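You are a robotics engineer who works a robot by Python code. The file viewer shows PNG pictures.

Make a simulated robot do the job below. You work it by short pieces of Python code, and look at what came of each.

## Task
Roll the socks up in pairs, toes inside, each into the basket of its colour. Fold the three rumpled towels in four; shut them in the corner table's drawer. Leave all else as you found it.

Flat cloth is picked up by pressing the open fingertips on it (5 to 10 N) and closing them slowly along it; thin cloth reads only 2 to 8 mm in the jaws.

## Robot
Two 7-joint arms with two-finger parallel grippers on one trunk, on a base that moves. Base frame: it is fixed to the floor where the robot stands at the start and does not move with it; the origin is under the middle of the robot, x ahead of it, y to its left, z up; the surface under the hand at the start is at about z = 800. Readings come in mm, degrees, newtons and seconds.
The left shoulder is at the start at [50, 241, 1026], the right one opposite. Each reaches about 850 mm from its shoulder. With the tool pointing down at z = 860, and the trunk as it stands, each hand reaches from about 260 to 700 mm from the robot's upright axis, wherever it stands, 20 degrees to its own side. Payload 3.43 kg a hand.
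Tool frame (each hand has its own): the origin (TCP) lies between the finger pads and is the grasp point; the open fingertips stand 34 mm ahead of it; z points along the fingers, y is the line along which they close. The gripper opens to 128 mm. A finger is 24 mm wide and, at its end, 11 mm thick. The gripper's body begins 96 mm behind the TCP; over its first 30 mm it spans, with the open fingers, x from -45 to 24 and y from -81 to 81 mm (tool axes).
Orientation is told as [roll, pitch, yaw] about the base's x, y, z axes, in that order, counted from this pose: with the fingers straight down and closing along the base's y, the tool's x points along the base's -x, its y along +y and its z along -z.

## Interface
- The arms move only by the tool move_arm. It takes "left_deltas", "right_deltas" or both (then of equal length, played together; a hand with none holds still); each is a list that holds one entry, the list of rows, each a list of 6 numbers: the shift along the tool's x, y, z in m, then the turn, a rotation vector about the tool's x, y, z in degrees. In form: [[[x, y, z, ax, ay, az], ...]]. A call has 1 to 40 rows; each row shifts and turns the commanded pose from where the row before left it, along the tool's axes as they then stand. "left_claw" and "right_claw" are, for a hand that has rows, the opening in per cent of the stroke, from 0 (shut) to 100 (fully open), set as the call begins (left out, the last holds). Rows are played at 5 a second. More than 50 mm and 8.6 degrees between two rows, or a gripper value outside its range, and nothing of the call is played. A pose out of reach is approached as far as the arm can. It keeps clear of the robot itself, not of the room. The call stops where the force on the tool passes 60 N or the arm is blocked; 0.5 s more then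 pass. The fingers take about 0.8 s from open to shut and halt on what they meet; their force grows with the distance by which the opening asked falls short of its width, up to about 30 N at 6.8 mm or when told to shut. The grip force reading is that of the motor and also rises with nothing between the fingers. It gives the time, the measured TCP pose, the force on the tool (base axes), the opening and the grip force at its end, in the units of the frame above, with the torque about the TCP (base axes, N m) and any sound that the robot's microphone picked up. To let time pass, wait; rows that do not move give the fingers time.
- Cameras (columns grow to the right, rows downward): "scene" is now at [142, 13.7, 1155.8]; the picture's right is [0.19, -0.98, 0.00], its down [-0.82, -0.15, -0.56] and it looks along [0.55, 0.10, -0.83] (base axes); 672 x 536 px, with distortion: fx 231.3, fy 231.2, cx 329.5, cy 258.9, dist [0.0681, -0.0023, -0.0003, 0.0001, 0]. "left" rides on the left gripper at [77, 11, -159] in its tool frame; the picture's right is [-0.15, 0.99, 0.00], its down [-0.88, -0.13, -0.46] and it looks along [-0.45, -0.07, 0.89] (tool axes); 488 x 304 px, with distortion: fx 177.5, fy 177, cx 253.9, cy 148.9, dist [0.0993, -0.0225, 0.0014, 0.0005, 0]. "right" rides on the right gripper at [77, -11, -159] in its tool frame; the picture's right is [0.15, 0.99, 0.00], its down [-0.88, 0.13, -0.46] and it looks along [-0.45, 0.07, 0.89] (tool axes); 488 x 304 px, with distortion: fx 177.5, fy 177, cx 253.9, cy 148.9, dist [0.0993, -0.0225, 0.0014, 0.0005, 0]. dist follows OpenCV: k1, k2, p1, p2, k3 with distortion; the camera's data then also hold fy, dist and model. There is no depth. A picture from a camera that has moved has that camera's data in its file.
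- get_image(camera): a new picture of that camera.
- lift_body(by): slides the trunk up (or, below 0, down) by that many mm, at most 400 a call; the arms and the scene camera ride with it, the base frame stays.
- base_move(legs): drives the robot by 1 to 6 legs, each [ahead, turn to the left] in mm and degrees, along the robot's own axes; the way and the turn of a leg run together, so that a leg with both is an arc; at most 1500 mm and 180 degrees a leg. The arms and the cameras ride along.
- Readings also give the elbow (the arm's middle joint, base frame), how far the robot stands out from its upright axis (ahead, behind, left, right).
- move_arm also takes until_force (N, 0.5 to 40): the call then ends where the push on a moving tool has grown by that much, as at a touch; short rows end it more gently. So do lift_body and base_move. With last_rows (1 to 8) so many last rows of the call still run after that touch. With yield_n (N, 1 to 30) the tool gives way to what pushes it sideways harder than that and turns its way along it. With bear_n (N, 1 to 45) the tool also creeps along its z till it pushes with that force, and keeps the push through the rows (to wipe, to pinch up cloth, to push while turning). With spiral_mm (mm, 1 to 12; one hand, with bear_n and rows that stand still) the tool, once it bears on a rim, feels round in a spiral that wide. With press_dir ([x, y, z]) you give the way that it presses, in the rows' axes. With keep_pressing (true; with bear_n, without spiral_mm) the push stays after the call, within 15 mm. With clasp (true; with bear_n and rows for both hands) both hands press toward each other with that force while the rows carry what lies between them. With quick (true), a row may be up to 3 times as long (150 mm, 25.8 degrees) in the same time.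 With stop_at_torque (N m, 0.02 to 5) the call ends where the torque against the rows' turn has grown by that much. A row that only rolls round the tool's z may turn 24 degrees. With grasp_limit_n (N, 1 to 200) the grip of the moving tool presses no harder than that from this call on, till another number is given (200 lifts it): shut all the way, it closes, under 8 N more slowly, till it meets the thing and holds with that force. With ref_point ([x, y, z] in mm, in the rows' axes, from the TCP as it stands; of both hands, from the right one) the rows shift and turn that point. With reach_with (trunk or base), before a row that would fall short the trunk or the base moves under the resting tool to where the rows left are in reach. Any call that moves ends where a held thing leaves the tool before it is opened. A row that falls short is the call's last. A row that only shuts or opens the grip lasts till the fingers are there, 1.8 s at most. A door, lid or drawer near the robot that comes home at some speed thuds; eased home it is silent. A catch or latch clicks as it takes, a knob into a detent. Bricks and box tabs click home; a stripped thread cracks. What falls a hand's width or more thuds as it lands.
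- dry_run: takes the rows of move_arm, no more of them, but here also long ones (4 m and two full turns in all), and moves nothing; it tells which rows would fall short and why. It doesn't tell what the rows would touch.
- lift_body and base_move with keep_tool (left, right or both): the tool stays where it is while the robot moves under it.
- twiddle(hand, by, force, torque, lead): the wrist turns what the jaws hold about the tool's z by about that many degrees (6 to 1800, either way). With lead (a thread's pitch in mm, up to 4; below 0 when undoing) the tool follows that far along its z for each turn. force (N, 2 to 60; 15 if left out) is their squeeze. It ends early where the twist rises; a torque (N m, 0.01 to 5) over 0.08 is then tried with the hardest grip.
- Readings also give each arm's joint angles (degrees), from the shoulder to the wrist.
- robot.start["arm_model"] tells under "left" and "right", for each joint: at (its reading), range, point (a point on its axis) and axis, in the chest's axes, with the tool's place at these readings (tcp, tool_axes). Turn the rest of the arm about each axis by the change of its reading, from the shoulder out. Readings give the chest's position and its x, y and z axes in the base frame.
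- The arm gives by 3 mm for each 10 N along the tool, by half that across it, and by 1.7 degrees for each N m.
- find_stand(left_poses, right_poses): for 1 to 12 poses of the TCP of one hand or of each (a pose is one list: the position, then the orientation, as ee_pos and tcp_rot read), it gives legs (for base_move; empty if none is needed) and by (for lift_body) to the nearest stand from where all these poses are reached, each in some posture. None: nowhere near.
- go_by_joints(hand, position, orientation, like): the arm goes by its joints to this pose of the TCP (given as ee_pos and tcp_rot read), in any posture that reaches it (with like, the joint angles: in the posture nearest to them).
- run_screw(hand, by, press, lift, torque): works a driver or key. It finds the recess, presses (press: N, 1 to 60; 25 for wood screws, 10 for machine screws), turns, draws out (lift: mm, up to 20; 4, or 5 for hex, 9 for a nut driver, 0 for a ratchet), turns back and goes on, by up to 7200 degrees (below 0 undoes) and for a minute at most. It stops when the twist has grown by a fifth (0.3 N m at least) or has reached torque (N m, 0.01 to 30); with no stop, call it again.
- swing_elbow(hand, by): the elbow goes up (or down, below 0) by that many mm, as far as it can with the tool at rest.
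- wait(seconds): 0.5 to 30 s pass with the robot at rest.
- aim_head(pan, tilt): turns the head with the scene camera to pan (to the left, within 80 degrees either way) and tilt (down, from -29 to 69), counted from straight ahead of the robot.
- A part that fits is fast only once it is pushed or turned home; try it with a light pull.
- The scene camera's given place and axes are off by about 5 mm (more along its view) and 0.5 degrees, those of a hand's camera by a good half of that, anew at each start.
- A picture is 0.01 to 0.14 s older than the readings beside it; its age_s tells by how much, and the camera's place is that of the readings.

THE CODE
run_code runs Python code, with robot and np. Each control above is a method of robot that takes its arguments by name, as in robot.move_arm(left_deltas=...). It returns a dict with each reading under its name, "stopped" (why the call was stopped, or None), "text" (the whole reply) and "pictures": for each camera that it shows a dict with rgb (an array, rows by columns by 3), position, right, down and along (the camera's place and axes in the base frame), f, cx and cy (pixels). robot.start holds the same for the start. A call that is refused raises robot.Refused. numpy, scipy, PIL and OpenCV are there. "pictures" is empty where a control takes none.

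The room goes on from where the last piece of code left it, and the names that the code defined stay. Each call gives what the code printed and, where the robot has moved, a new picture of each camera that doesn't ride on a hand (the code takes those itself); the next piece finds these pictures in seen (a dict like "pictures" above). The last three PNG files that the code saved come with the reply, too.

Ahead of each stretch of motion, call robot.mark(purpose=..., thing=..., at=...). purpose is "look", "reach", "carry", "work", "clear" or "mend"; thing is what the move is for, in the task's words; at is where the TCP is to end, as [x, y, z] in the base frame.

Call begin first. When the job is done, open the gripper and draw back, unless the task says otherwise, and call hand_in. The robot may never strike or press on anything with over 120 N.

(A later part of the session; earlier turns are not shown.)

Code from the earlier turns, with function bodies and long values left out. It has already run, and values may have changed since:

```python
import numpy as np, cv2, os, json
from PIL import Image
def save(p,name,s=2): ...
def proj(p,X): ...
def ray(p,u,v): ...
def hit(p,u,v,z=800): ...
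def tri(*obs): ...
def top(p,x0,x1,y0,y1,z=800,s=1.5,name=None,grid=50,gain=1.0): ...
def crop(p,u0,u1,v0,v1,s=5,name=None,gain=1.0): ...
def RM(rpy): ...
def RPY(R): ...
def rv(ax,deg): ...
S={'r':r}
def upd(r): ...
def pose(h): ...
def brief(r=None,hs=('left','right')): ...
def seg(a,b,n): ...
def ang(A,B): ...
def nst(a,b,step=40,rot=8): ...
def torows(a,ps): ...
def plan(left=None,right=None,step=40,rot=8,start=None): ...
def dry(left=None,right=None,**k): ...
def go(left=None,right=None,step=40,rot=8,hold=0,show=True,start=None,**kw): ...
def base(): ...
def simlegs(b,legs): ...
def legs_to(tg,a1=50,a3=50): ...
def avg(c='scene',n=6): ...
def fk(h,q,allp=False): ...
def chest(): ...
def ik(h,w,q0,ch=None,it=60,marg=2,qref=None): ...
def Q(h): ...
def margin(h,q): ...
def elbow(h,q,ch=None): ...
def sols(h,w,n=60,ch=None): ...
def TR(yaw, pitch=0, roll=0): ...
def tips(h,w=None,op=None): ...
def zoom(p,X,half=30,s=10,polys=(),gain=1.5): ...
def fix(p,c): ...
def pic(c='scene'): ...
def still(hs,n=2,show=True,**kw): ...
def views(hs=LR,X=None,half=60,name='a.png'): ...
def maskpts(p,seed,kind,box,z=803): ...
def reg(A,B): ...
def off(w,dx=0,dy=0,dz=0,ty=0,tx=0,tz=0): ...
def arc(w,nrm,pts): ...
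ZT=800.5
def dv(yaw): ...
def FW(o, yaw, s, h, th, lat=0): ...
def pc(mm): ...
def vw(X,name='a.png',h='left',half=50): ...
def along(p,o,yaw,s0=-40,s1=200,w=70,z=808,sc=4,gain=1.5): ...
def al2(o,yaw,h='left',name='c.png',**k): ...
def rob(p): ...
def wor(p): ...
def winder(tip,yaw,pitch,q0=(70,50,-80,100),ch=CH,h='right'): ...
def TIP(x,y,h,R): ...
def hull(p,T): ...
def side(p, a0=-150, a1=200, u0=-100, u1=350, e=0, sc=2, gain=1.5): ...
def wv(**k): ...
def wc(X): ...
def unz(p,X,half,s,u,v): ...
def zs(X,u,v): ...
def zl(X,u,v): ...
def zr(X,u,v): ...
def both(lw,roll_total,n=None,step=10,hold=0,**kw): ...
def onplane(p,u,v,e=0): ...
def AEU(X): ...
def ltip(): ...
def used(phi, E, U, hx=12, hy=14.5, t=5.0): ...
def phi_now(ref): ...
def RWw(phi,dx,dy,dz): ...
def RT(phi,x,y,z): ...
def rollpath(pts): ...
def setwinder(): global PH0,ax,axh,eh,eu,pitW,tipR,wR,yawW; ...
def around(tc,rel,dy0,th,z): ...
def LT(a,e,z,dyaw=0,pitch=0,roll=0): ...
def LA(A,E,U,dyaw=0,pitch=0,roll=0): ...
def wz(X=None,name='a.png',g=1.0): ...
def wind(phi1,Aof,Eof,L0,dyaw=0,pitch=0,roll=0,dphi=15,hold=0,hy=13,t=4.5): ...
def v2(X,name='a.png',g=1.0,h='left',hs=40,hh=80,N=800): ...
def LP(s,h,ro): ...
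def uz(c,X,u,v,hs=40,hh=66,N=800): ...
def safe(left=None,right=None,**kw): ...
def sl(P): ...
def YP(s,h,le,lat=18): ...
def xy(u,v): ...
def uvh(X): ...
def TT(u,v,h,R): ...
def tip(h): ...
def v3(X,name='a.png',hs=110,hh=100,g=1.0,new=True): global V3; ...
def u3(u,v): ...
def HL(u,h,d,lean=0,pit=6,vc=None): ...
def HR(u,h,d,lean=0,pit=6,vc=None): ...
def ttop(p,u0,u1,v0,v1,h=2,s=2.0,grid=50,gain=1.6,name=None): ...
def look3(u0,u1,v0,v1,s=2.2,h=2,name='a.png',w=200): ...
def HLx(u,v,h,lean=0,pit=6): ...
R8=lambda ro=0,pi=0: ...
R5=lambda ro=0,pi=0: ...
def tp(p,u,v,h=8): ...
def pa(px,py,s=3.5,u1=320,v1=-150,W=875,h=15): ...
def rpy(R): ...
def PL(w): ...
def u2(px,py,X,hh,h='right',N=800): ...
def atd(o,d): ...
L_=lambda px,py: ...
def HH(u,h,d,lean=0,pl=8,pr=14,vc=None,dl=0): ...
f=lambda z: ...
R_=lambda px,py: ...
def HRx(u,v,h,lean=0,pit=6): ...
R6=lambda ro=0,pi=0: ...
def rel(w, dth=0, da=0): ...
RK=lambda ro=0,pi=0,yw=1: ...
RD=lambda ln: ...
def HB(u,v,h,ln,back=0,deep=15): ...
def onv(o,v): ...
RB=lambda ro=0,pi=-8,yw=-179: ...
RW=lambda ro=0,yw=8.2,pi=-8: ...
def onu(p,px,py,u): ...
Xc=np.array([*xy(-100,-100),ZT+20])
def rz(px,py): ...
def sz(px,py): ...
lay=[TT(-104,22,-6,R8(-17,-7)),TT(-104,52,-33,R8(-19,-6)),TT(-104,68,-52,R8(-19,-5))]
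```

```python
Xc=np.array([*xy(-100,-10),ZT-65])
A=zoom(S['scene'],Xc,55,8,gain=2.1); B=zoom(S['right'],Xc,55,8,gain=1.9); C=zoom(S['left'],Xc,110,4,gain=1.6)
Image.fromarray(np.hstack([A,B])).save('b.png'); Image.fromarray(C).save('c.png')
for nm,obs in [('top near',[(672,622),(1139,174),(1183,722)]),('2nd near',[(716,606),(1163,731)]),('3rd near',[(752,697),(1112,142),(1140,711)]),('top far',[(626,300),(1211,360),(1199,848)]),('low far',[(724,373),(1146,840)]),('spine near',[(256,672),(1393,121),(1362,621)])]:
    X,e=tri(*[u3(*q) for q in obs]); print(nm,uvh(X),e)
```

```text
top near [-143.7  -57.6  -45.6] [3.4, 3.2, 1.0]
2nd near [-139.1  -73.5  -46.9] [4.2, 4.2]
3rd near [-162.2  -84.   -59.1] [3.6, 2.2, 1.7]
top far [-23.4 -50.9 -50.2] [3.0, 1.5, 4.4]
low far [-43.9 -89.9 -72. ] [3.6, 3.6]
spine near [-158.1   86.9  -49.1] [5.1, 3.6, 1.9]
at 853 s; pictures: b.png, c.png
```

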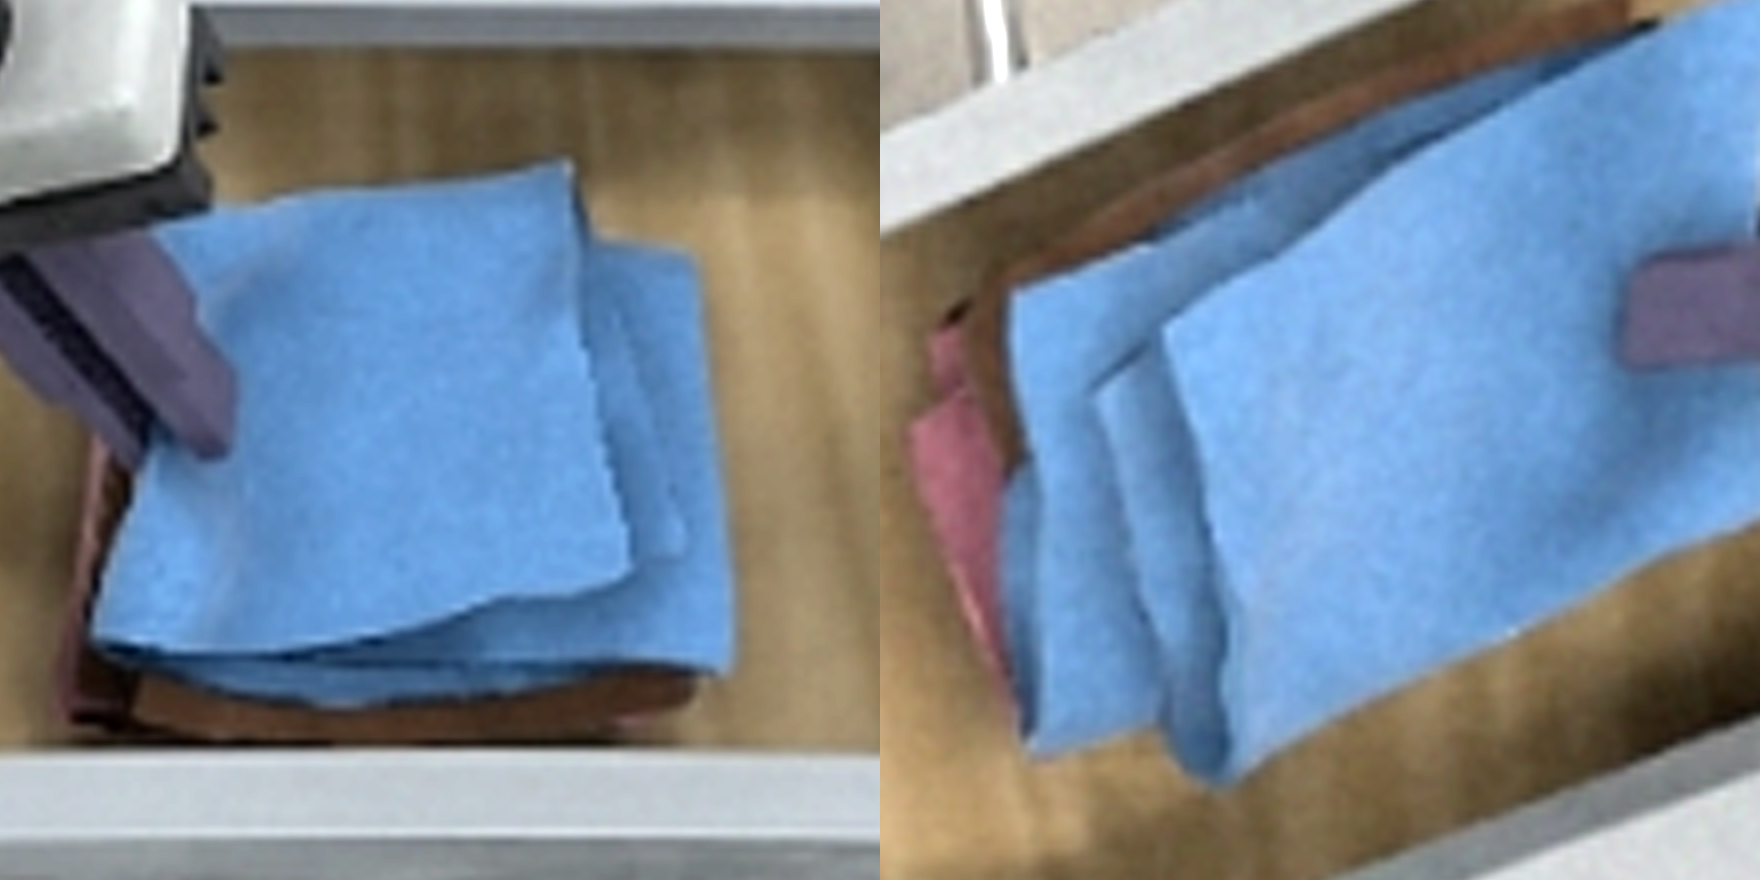

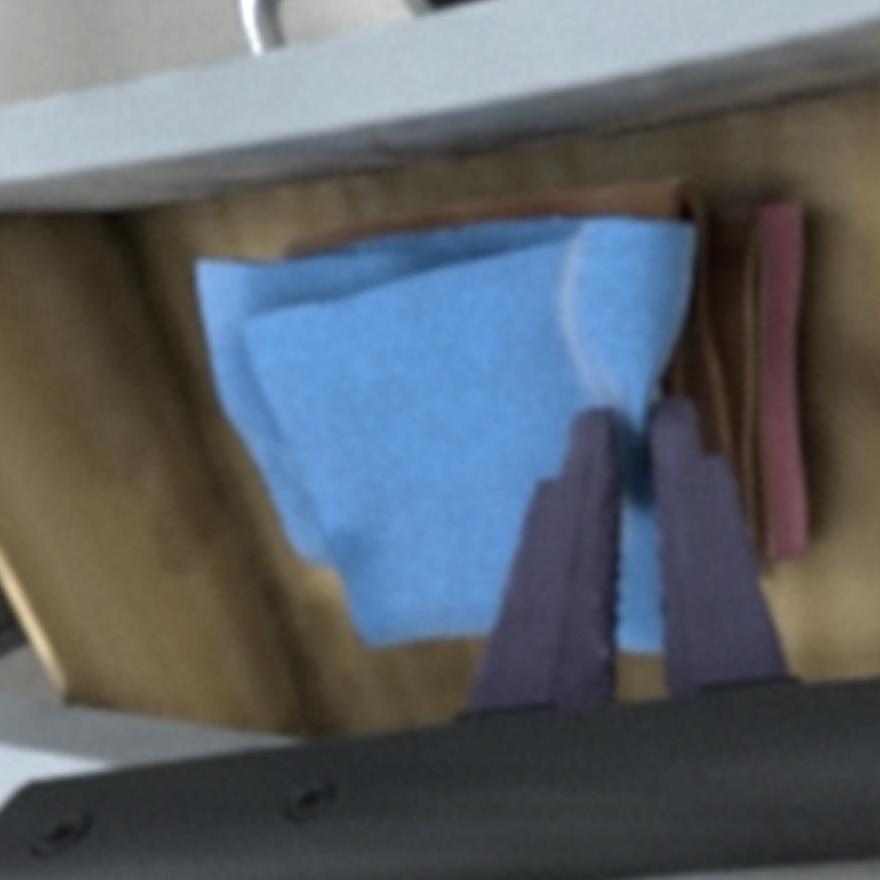

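```python
robot.mark(purpose='mend',thing='blue towel (tucked corner)',at=[float(x) for x in TT(-104,68,-52,R8(-19,-5))[0]])
up=[TT(-104,54,-20,R8(-19,-6)),TT(-104,22,22,R8(-18,-7)),TT(-104,-25,62,R8(-17,-7)),TT(-104,-80,86,R8(-17,-7)),TT(-104,-120,80,R8(-18,-7)),TT(-104,-136,62,R8(-19,-7)),TT(-104,-136,50,R8(-19,-7))]
r=safe(left=up,step=[18,20,22,22,18,12,8],hold=2)
print(uvh(tip('left')))
v3([*xy(-100,-110),ZT-50],hs=80,hh=100)
```

```text
t 857.3 stopped None
  left [373.6, 93.9, 882.8] [-19.0, 6.7, 8.5] F [0.5, 1.1, 1.3] open 9.9 g 22.4 q [101.0, 1.4, -109.6, 91.9, 110.2, -52.2, 83.7] elb [312.0, 449.0, 1200.0]
  >> left joints allow a turn about the tool's z of: [260.0, -120.0]
[-104.  -136.2   50.4]
at 858 s; pictures: scene, a.png
```

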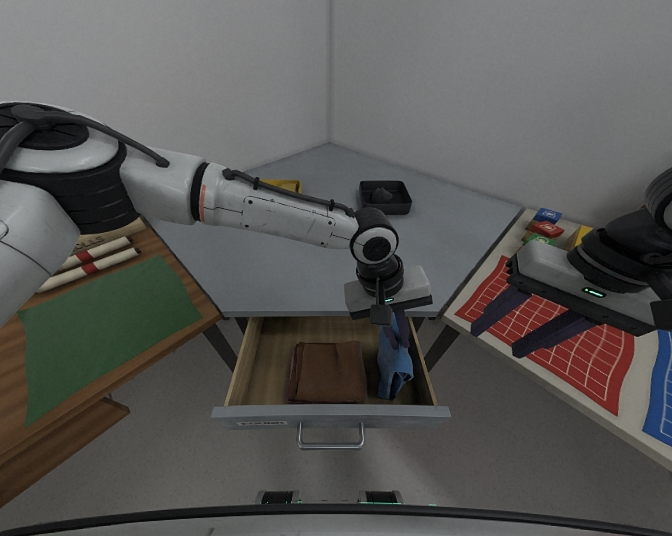

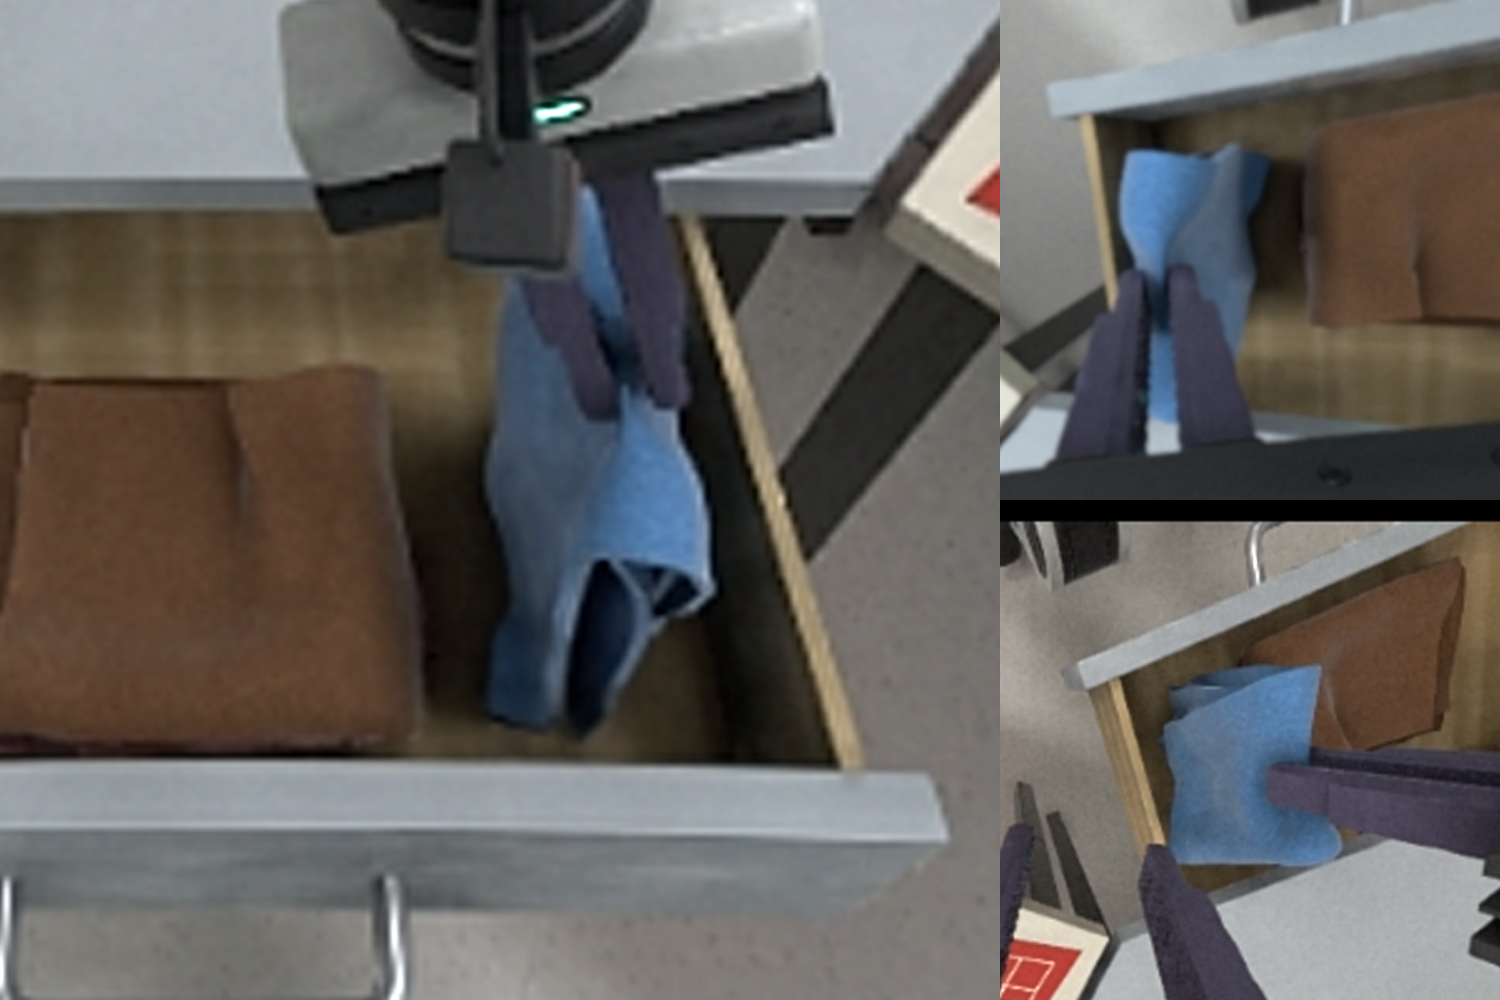

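```python
for nm,obs in [('corner',[(489,713),(1270,157)]),('3rd',[(582,738),(1172,690)]),('brown spine near',[(418,730),(1316,131)]),('brown spine far',[(380,372),(1313,322)])]:
    X,e=tri(*[u3(*q) for q in obs]); print(nm,uvh(X),e)
Xc=np.array([*xy(-110,-130),ZT-60])
Image.fromarray(np.hstack([zoom(S['scene'],Xc,40,10,gain=2.6),zoom(S['left'],Xc,50,8,gain=2.0)])).save('b.png')
```

```text
corner [-153.7 -103.3  -93.7] [0.1, 0.1]
3rd [-156.8 -140.  -114.7] [1.4, 1.4]
brown spine near [-165.2  -74.2  -70.4] [0.1, 0.1]
brown spine far [-53.7 -71.1 -44.4] [0.7, 0.7]
at 858 s; pictures: b.png
```

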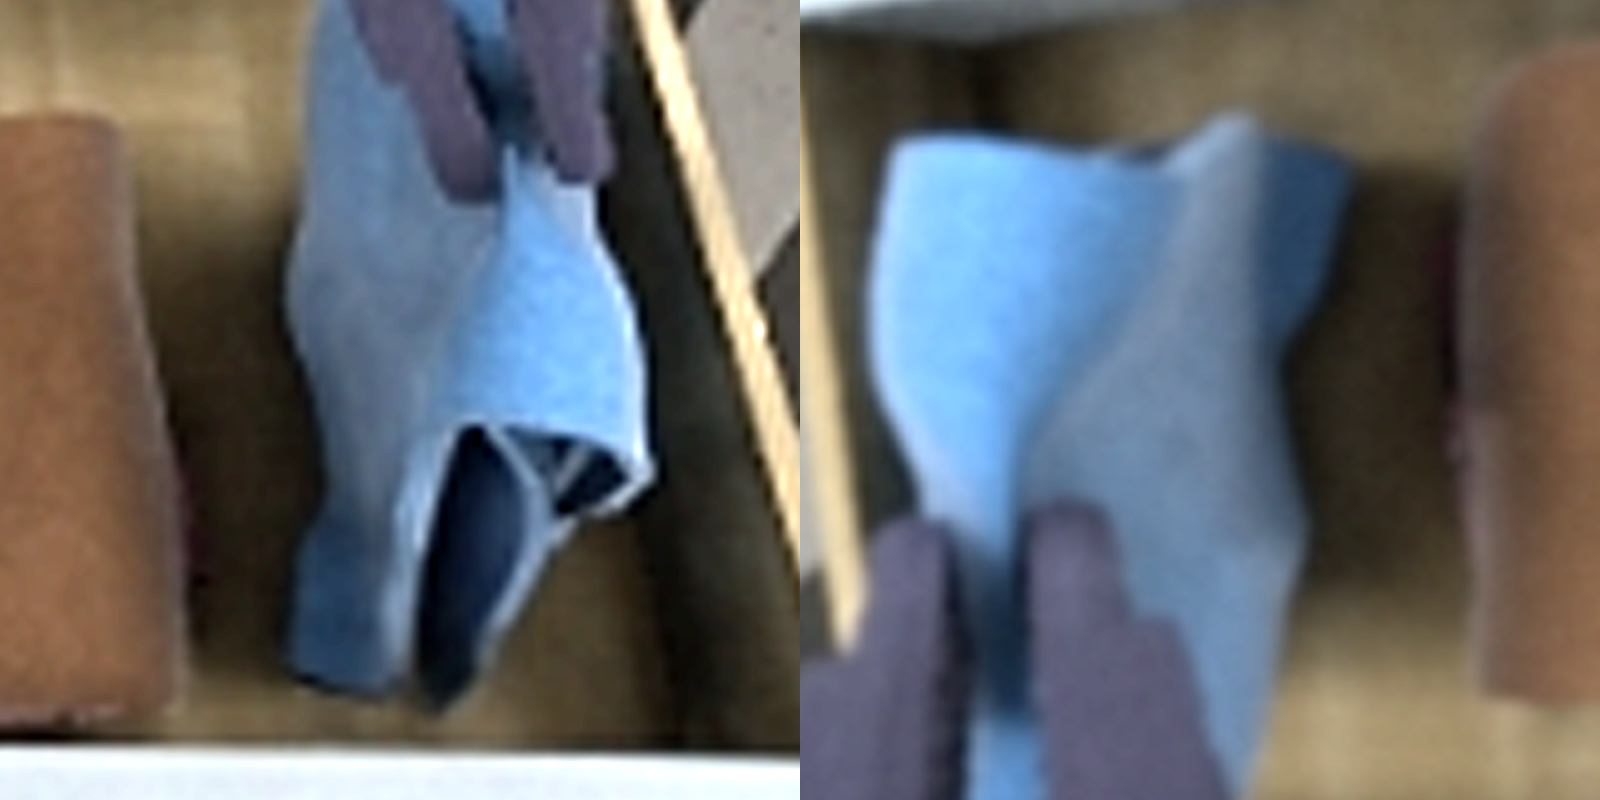

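```python
lay=[TT(-104,-118,42,R8(-19,-7)),TT(-104,-15,41,R8(-19,-7)),TT(-104,22,19,R8(-19,-7))]
r=safe(left=lay,step=[10,16,14],hold=1)
print(uvh(tip('left')))
v3([*xy(-100,-40),ZT-55],hs=70,hh=80)
```

```text
t 861.3 stopped None
  left [351.4, 250.8, 850.8] [-19.0, 7.2, 7.9] F [0.2, -2.3, 2.8] open 9.9 g 22.4 q [102.0, 27.9, -118.3, 111.1, 105.7, -48.3, 73.5] elb [265.0, 584.0, 1197.0]
  >> left joints allow a turn about the tool's z of: [240.0, -130.0]
[-103.9   22.3   18.4]
at 861 s; pictures: scene, a.png
```

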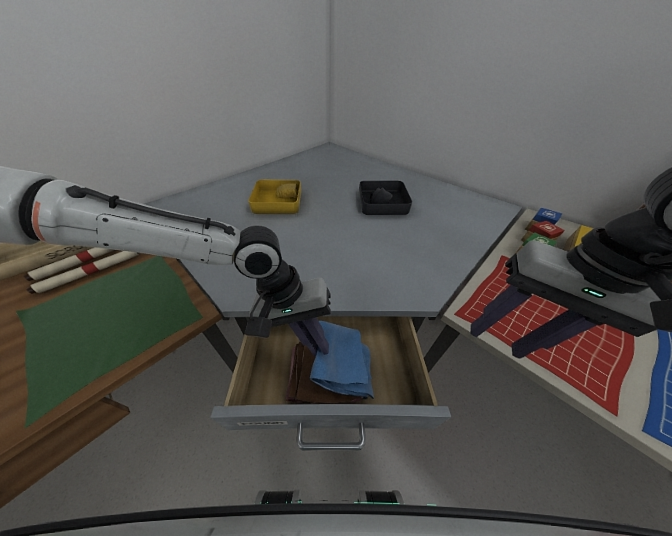

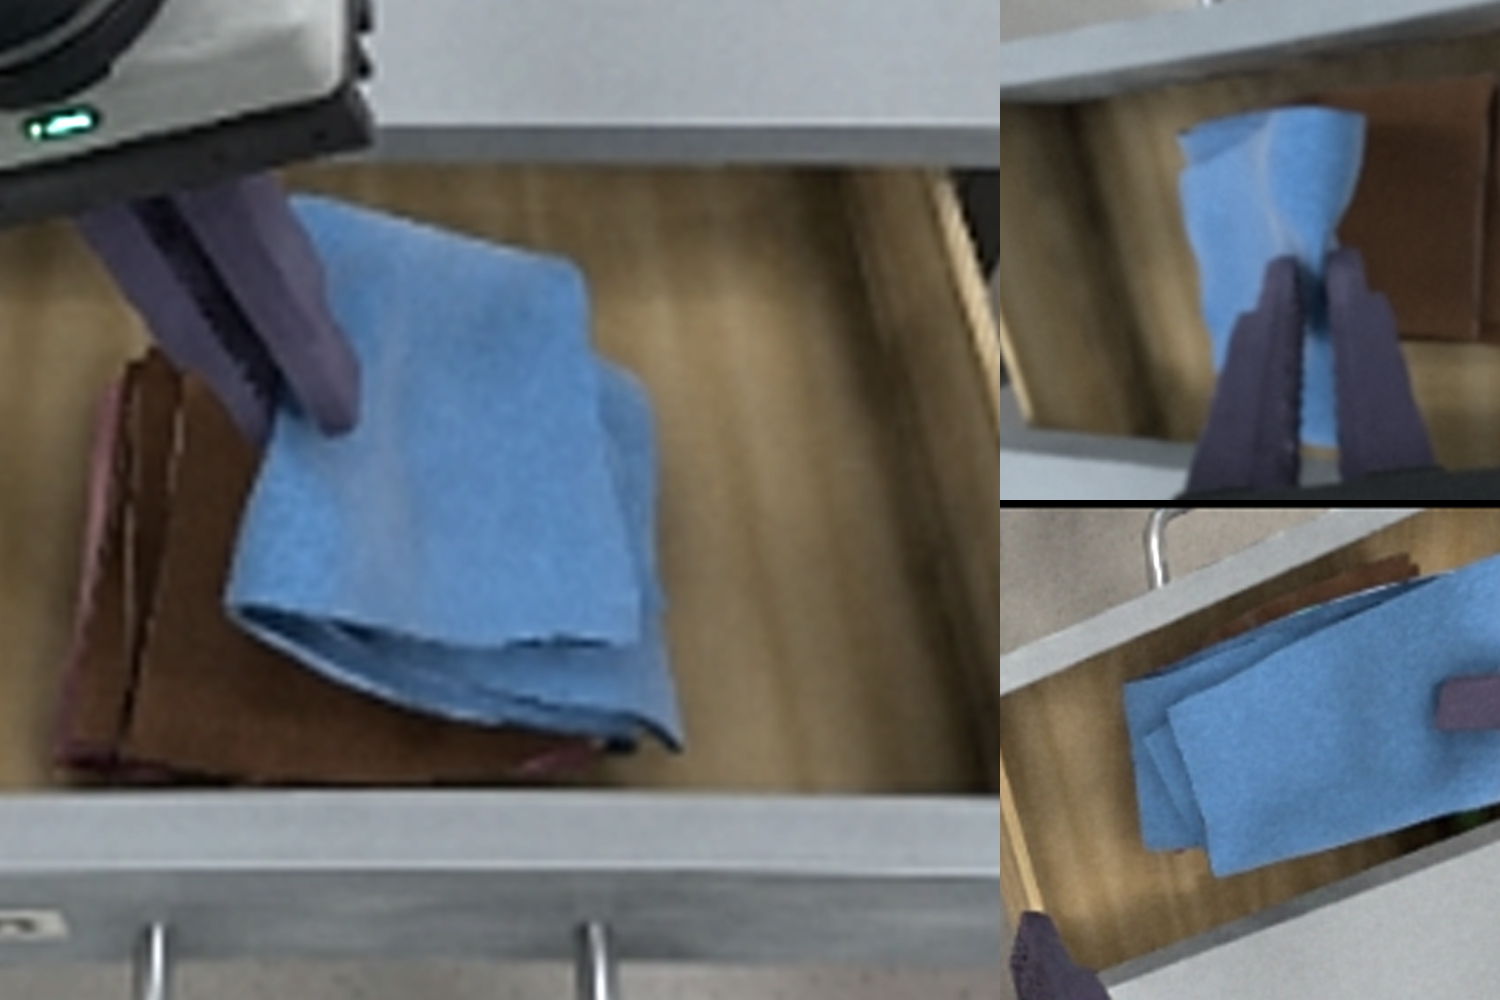

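```python
for cc in('scene','right'): S[cc]=avg(cc,6)
Xc=np.array([*xy(-150,-70),ZT-85])
Image.fromarray(np.hstack([zoom(S['scene'],Xc,28,16,gain=2.8),zoom(S['right'],Xc,28,16,gain=2.2)])).save('b.png')
```

```text
at 861 s; pictures: b.png
```

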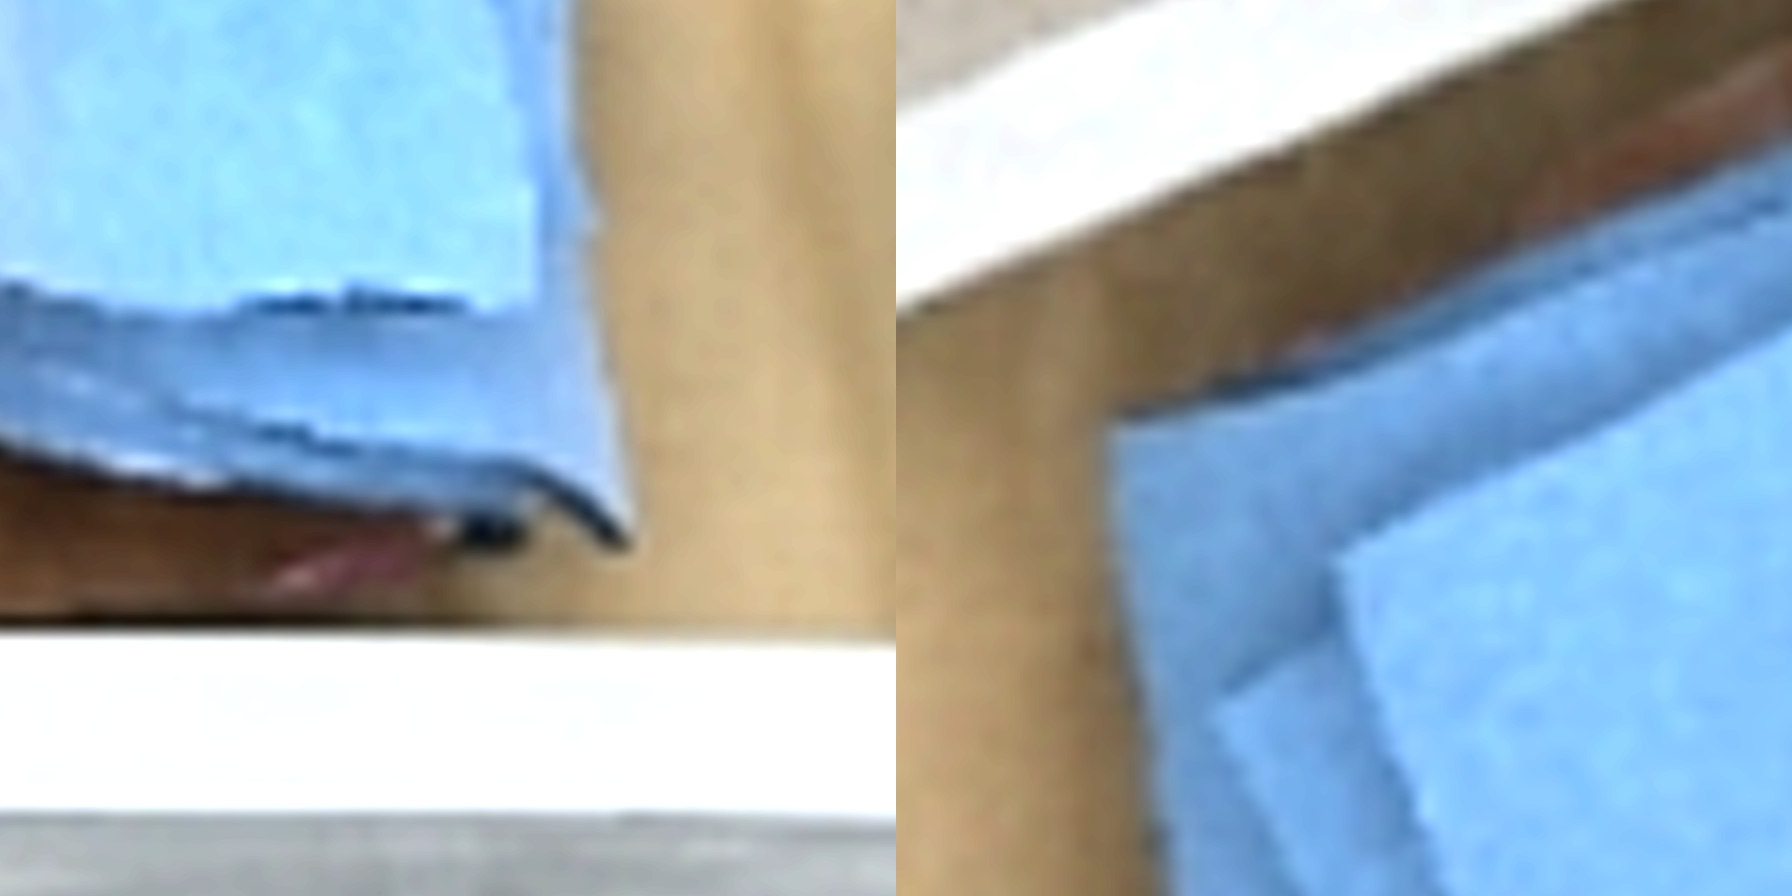

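```python
for nm,q,h in [('brown top near-left',(135,755),-70),('brown top far-left',(183,375),-84),('brown low near-left',(72,745),-85),('brown spine near',(515,765),-90),('blue 3rd',(683,747),-85),('blue bottom',(632,745),-88),('blue top',(637,640),-50)]:
    print(nm,uvh(hit(*u3(*q),z=ZT+h)).round())
for nm,obs in [('top near',[(637,640),(1186,170),(1170,709)]),('3rd near',[(683,747),(1180,134),(1125,685)]),('top far',[(575,262),(1216,876)]),('low far',[(645,385),(1144,850)])]:
    X,e=tri(*[u3(*q) for q in obs]); print(nm,uvh(X),e)
```

```text
brown top near-left [-165.   72.  -70.]
brown top far-left [-44.  68. -84.]
brown low near-left [-158.   93.  -85.]
brown spine near [-163.  -42.  -90.]
blue 3rd [-159.  -94.  -85.]
blue bottom [-158.  -78.  -88.]
blue top [-141.  -78.  -50.]
top near [-139.8  -80.1  -67.3] [4.2, 3.6, 1.1]
3rd near [-160.3  -94.8  -92.5] [3.2, 1.4, 2.0]
top far [-20.1 -71.9 -54.2] [2.7, 2.7]
low far [-42.8 -99.3 -99.9] [2.0, 2.0]
at 861 s; pictures: none, as the robot has not moved
```

```python
r=safe(left=[TT(-104,29,-8,R8(-19,-7)),TT(-104,43,-35,R8(-19,-6)),TT(-104,54,-52,R8(-19,-5))],step=[12,12,10],hold=2)
print(uvh(tip('left')))
v3([*xy(-100,-20),ZT-60],hs=70,hh=80)
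```

```text
t 863.8 stopped None
  left [346.7, 281.7, 781.7] [-19.0, 5.0, 8.3] F [-1.6, -1.3, 2.3] open 9.9 g 21.8 q [96.0, 30.2, -125.5, 110.7, 94.7, -40.3, 74.0] elb [261.0, 596.0, 1166.0]
  >> left joints allow a turn about the tool's z of: [240.0, -110.0]
[-102.9   53.6  -50.8]
at 864 s; pictures: scene, a.png
```

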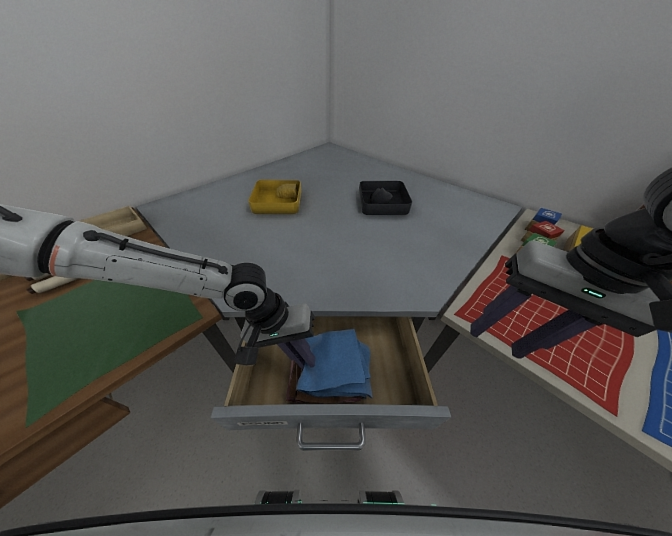

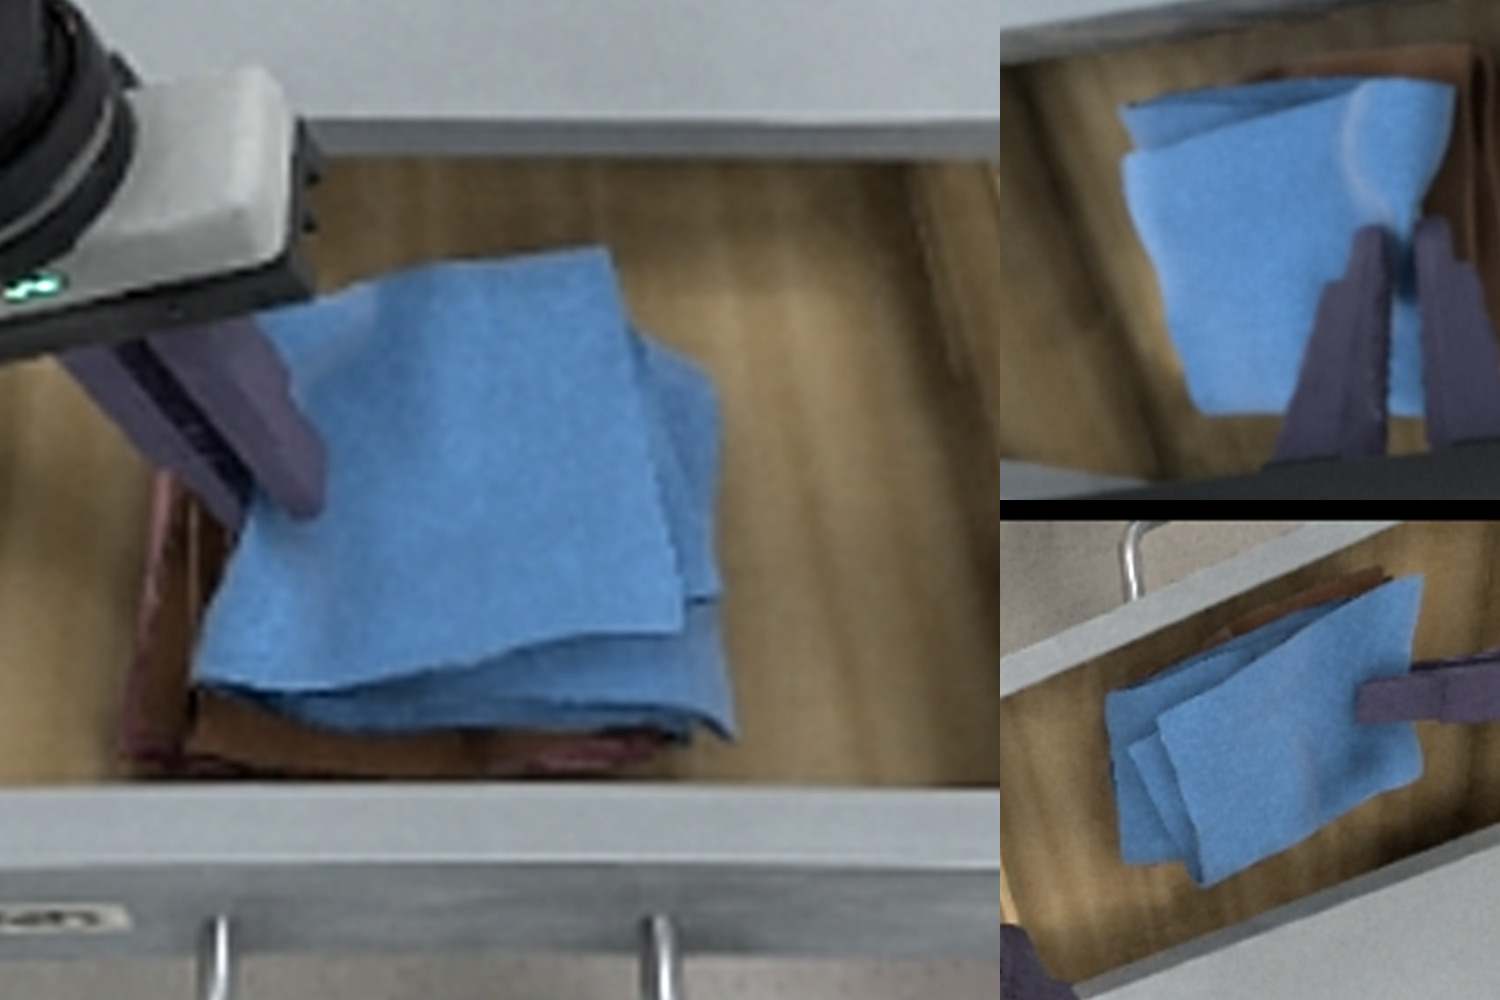

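```python
for cc in('scene','right','left'): S[cc]=avg(cc,8)
Xc=np.array([*xy(-155,-20),ZT-85])
g=lambda im:(255*(im/255.)**.75).astype(np.uint8)
Image.fromarray(g(np.vstack([np.hstack([zoom(S['scene'],Xc,40,11,gain=2.2),zoom(S['right'],Xc,40,11,gain=1.8)])]))).save('b.png')
Image.fromarray(g(zoom(S['left'],Xc,55,9,gain=1.8))).save('c.png')
```

```text
at 864 s; pictures: b.png, c.png
```

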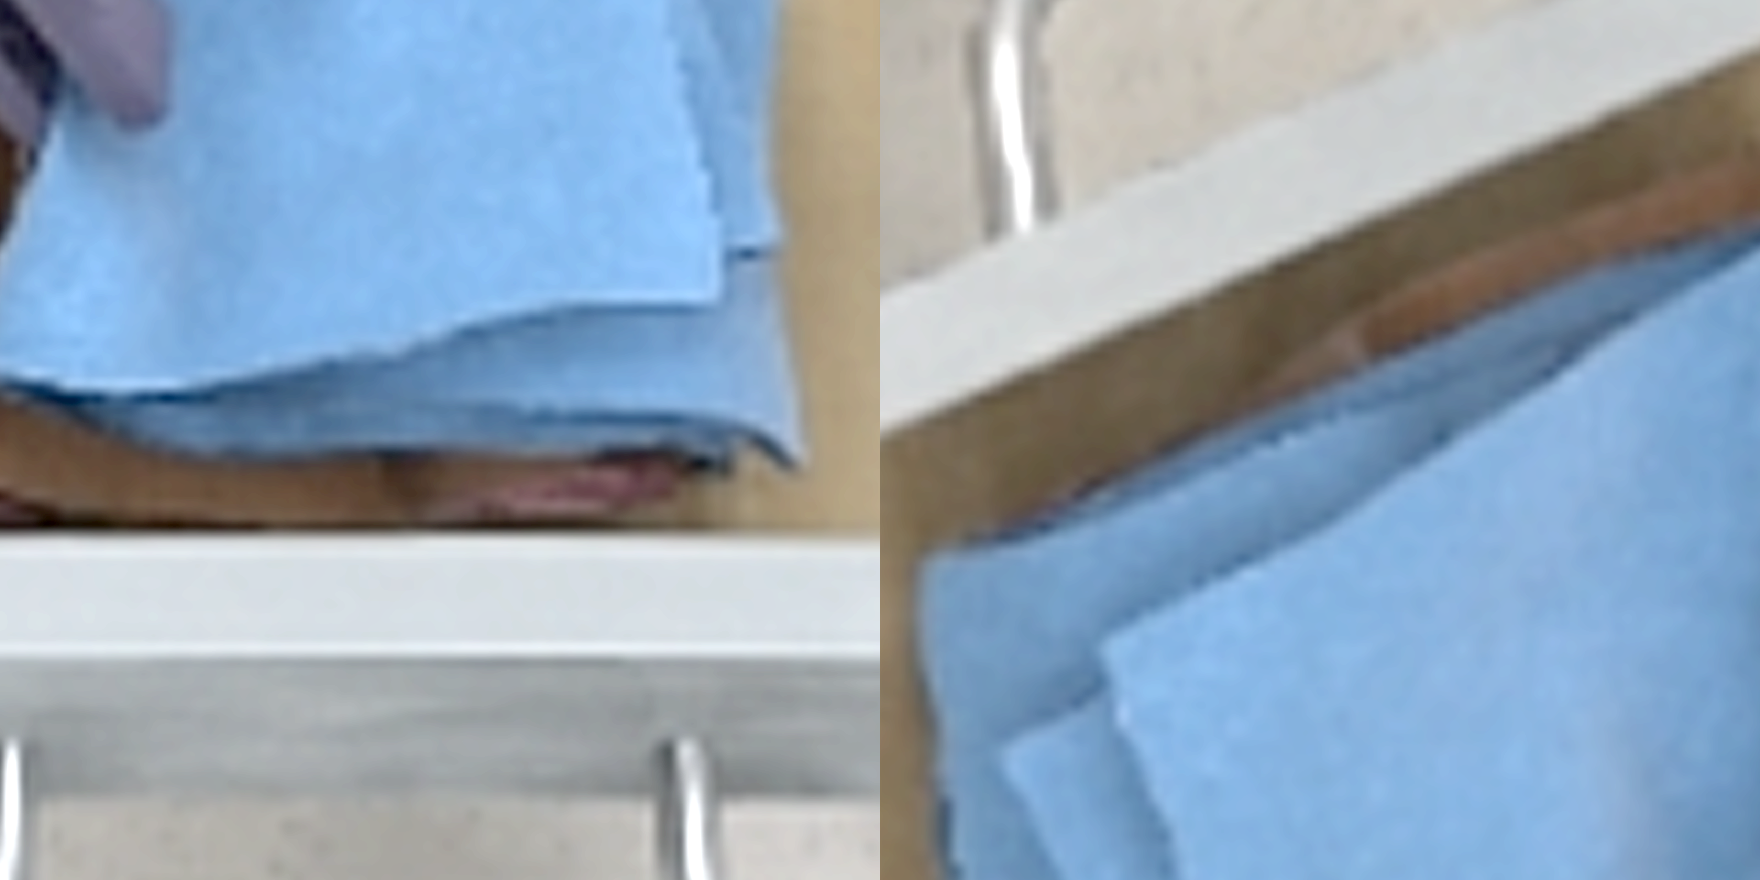

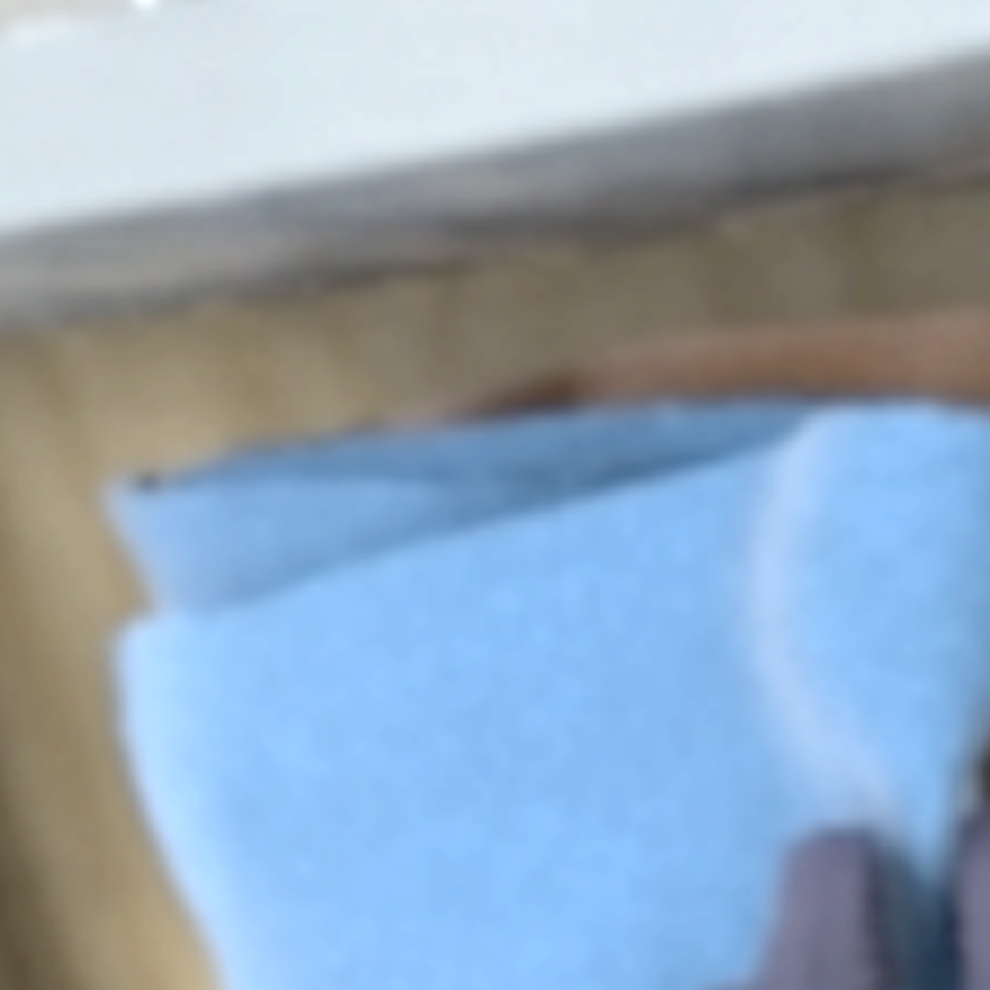

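```python
robot.mark(purpose='mend',thing='brown towel (fold pulled up by the blue towel)',at=[float(x) for x in TT(-104,-122,56,R8(-19,-7))[0]])
r=safe(left=[TT(-104,25,-14,R8(-19,-6)),TT(-104,-25,22,R8(-19,-7)),TT(-104,-80,45,R8(-19,-7)),TT(-104,-122,56,R8(-19,-7))],step=[16,20,20,15],hold=2)
print(uvh(tip('left')))
v3([*xy(-100,-70),ZT-65],hs=70,hh=90)
```

```text
t 866.9 stopped None
  left [370.7, 108.6, 888.7] [-19.2, 6.8, 8.1] F [1.6, 0.6, 1.3] open 9.9 g 21.2 q [101.8, 4.3, -109.5, 94.7, 110.3, -52.3, 83.1] elb [310.0, 464.0, 1205.0]
  >> left joints allow a turn about the tool's z of: [250.0, -120.0]
[-104.9 -121.3   56.3]
at 868 s; pictures: scene, a.png
```

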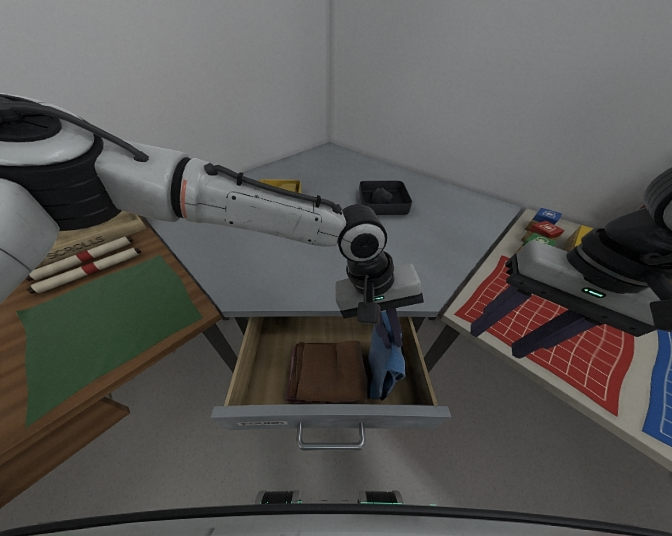

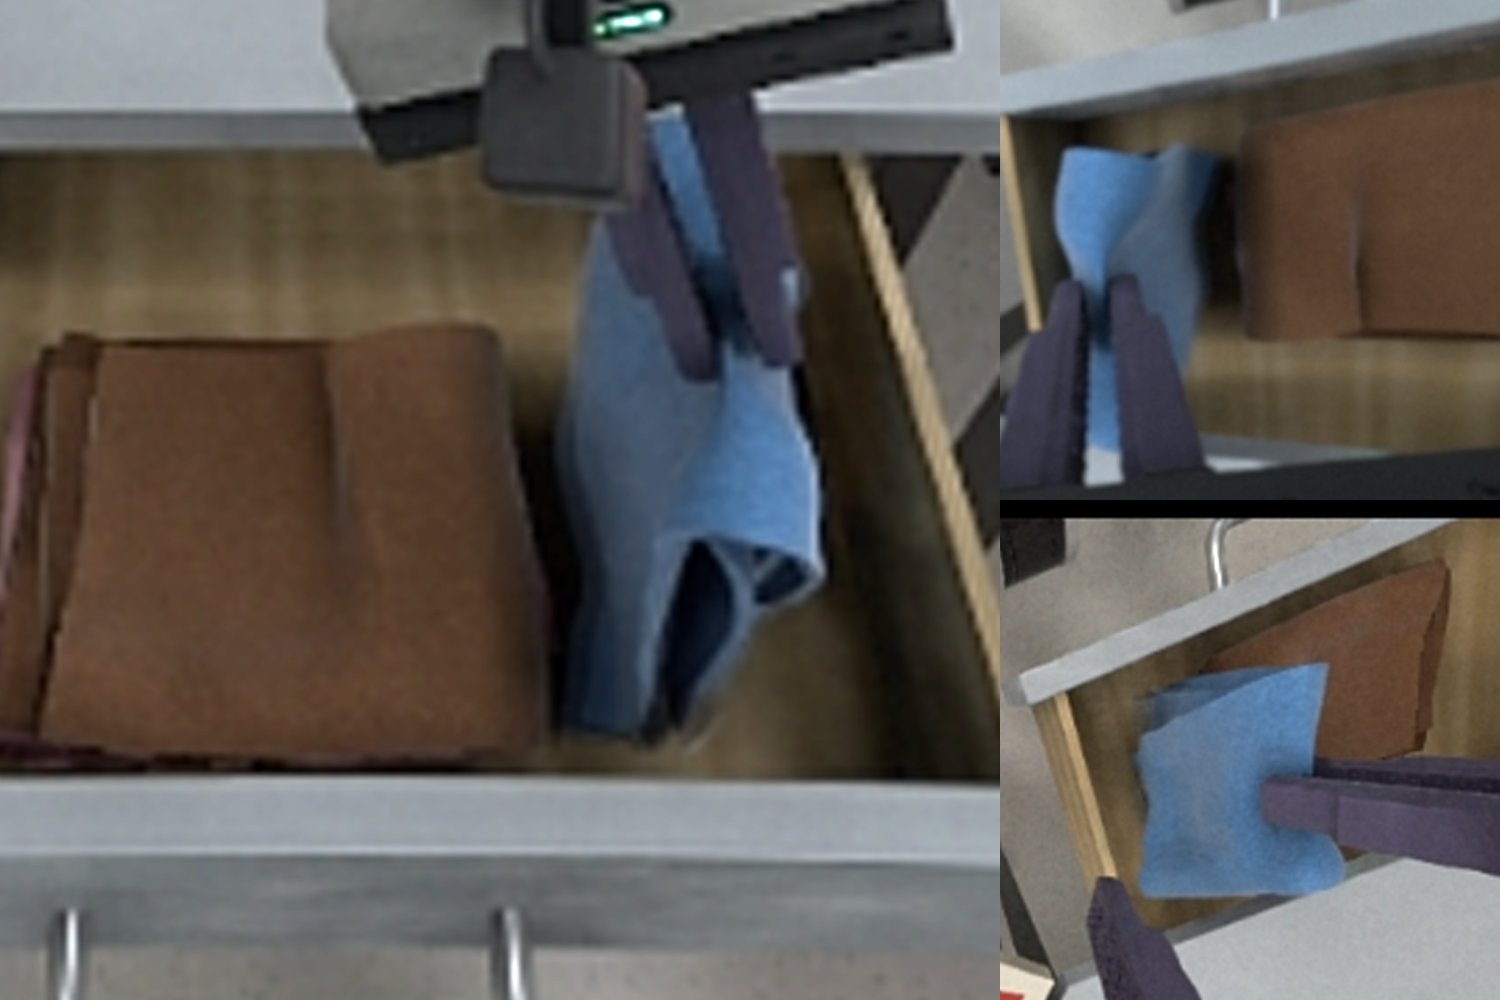

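```python
robot.mark(purpose='carry',thing='blue towel onto the stack in the drawer',at=[float(x) for x in TT(-104,66,-52,R8(-19,-5))[0]])
r=safe(left=[TT(-104,-25,54,R8(-19,-7)),TT(-104,8,36,R8(-19,-7))],step=[16,13],hold=2)
print(uvh(tip('left')))
v3([*xy(-100,-40),ZT-55],hs=70,hh=80)
```

```text
t 870.3 stopped None
  left [353.4, 236.6, 868.2] [-18.7, 7.1, 8.1] F [-1.5, -0.2, 2.1] open 9.9 g 22.3 q [102.8, 26.1, -115.7, 110.5, 106.7, -50.5, 75.6] elb [269.0, 575.0, 1203.0]
  >> left joints allow a turn about the tool's z of: [250.0, -130.0]
[-103.9    8.2   35.7]
at 871 s; pictures: scene, a.png
```

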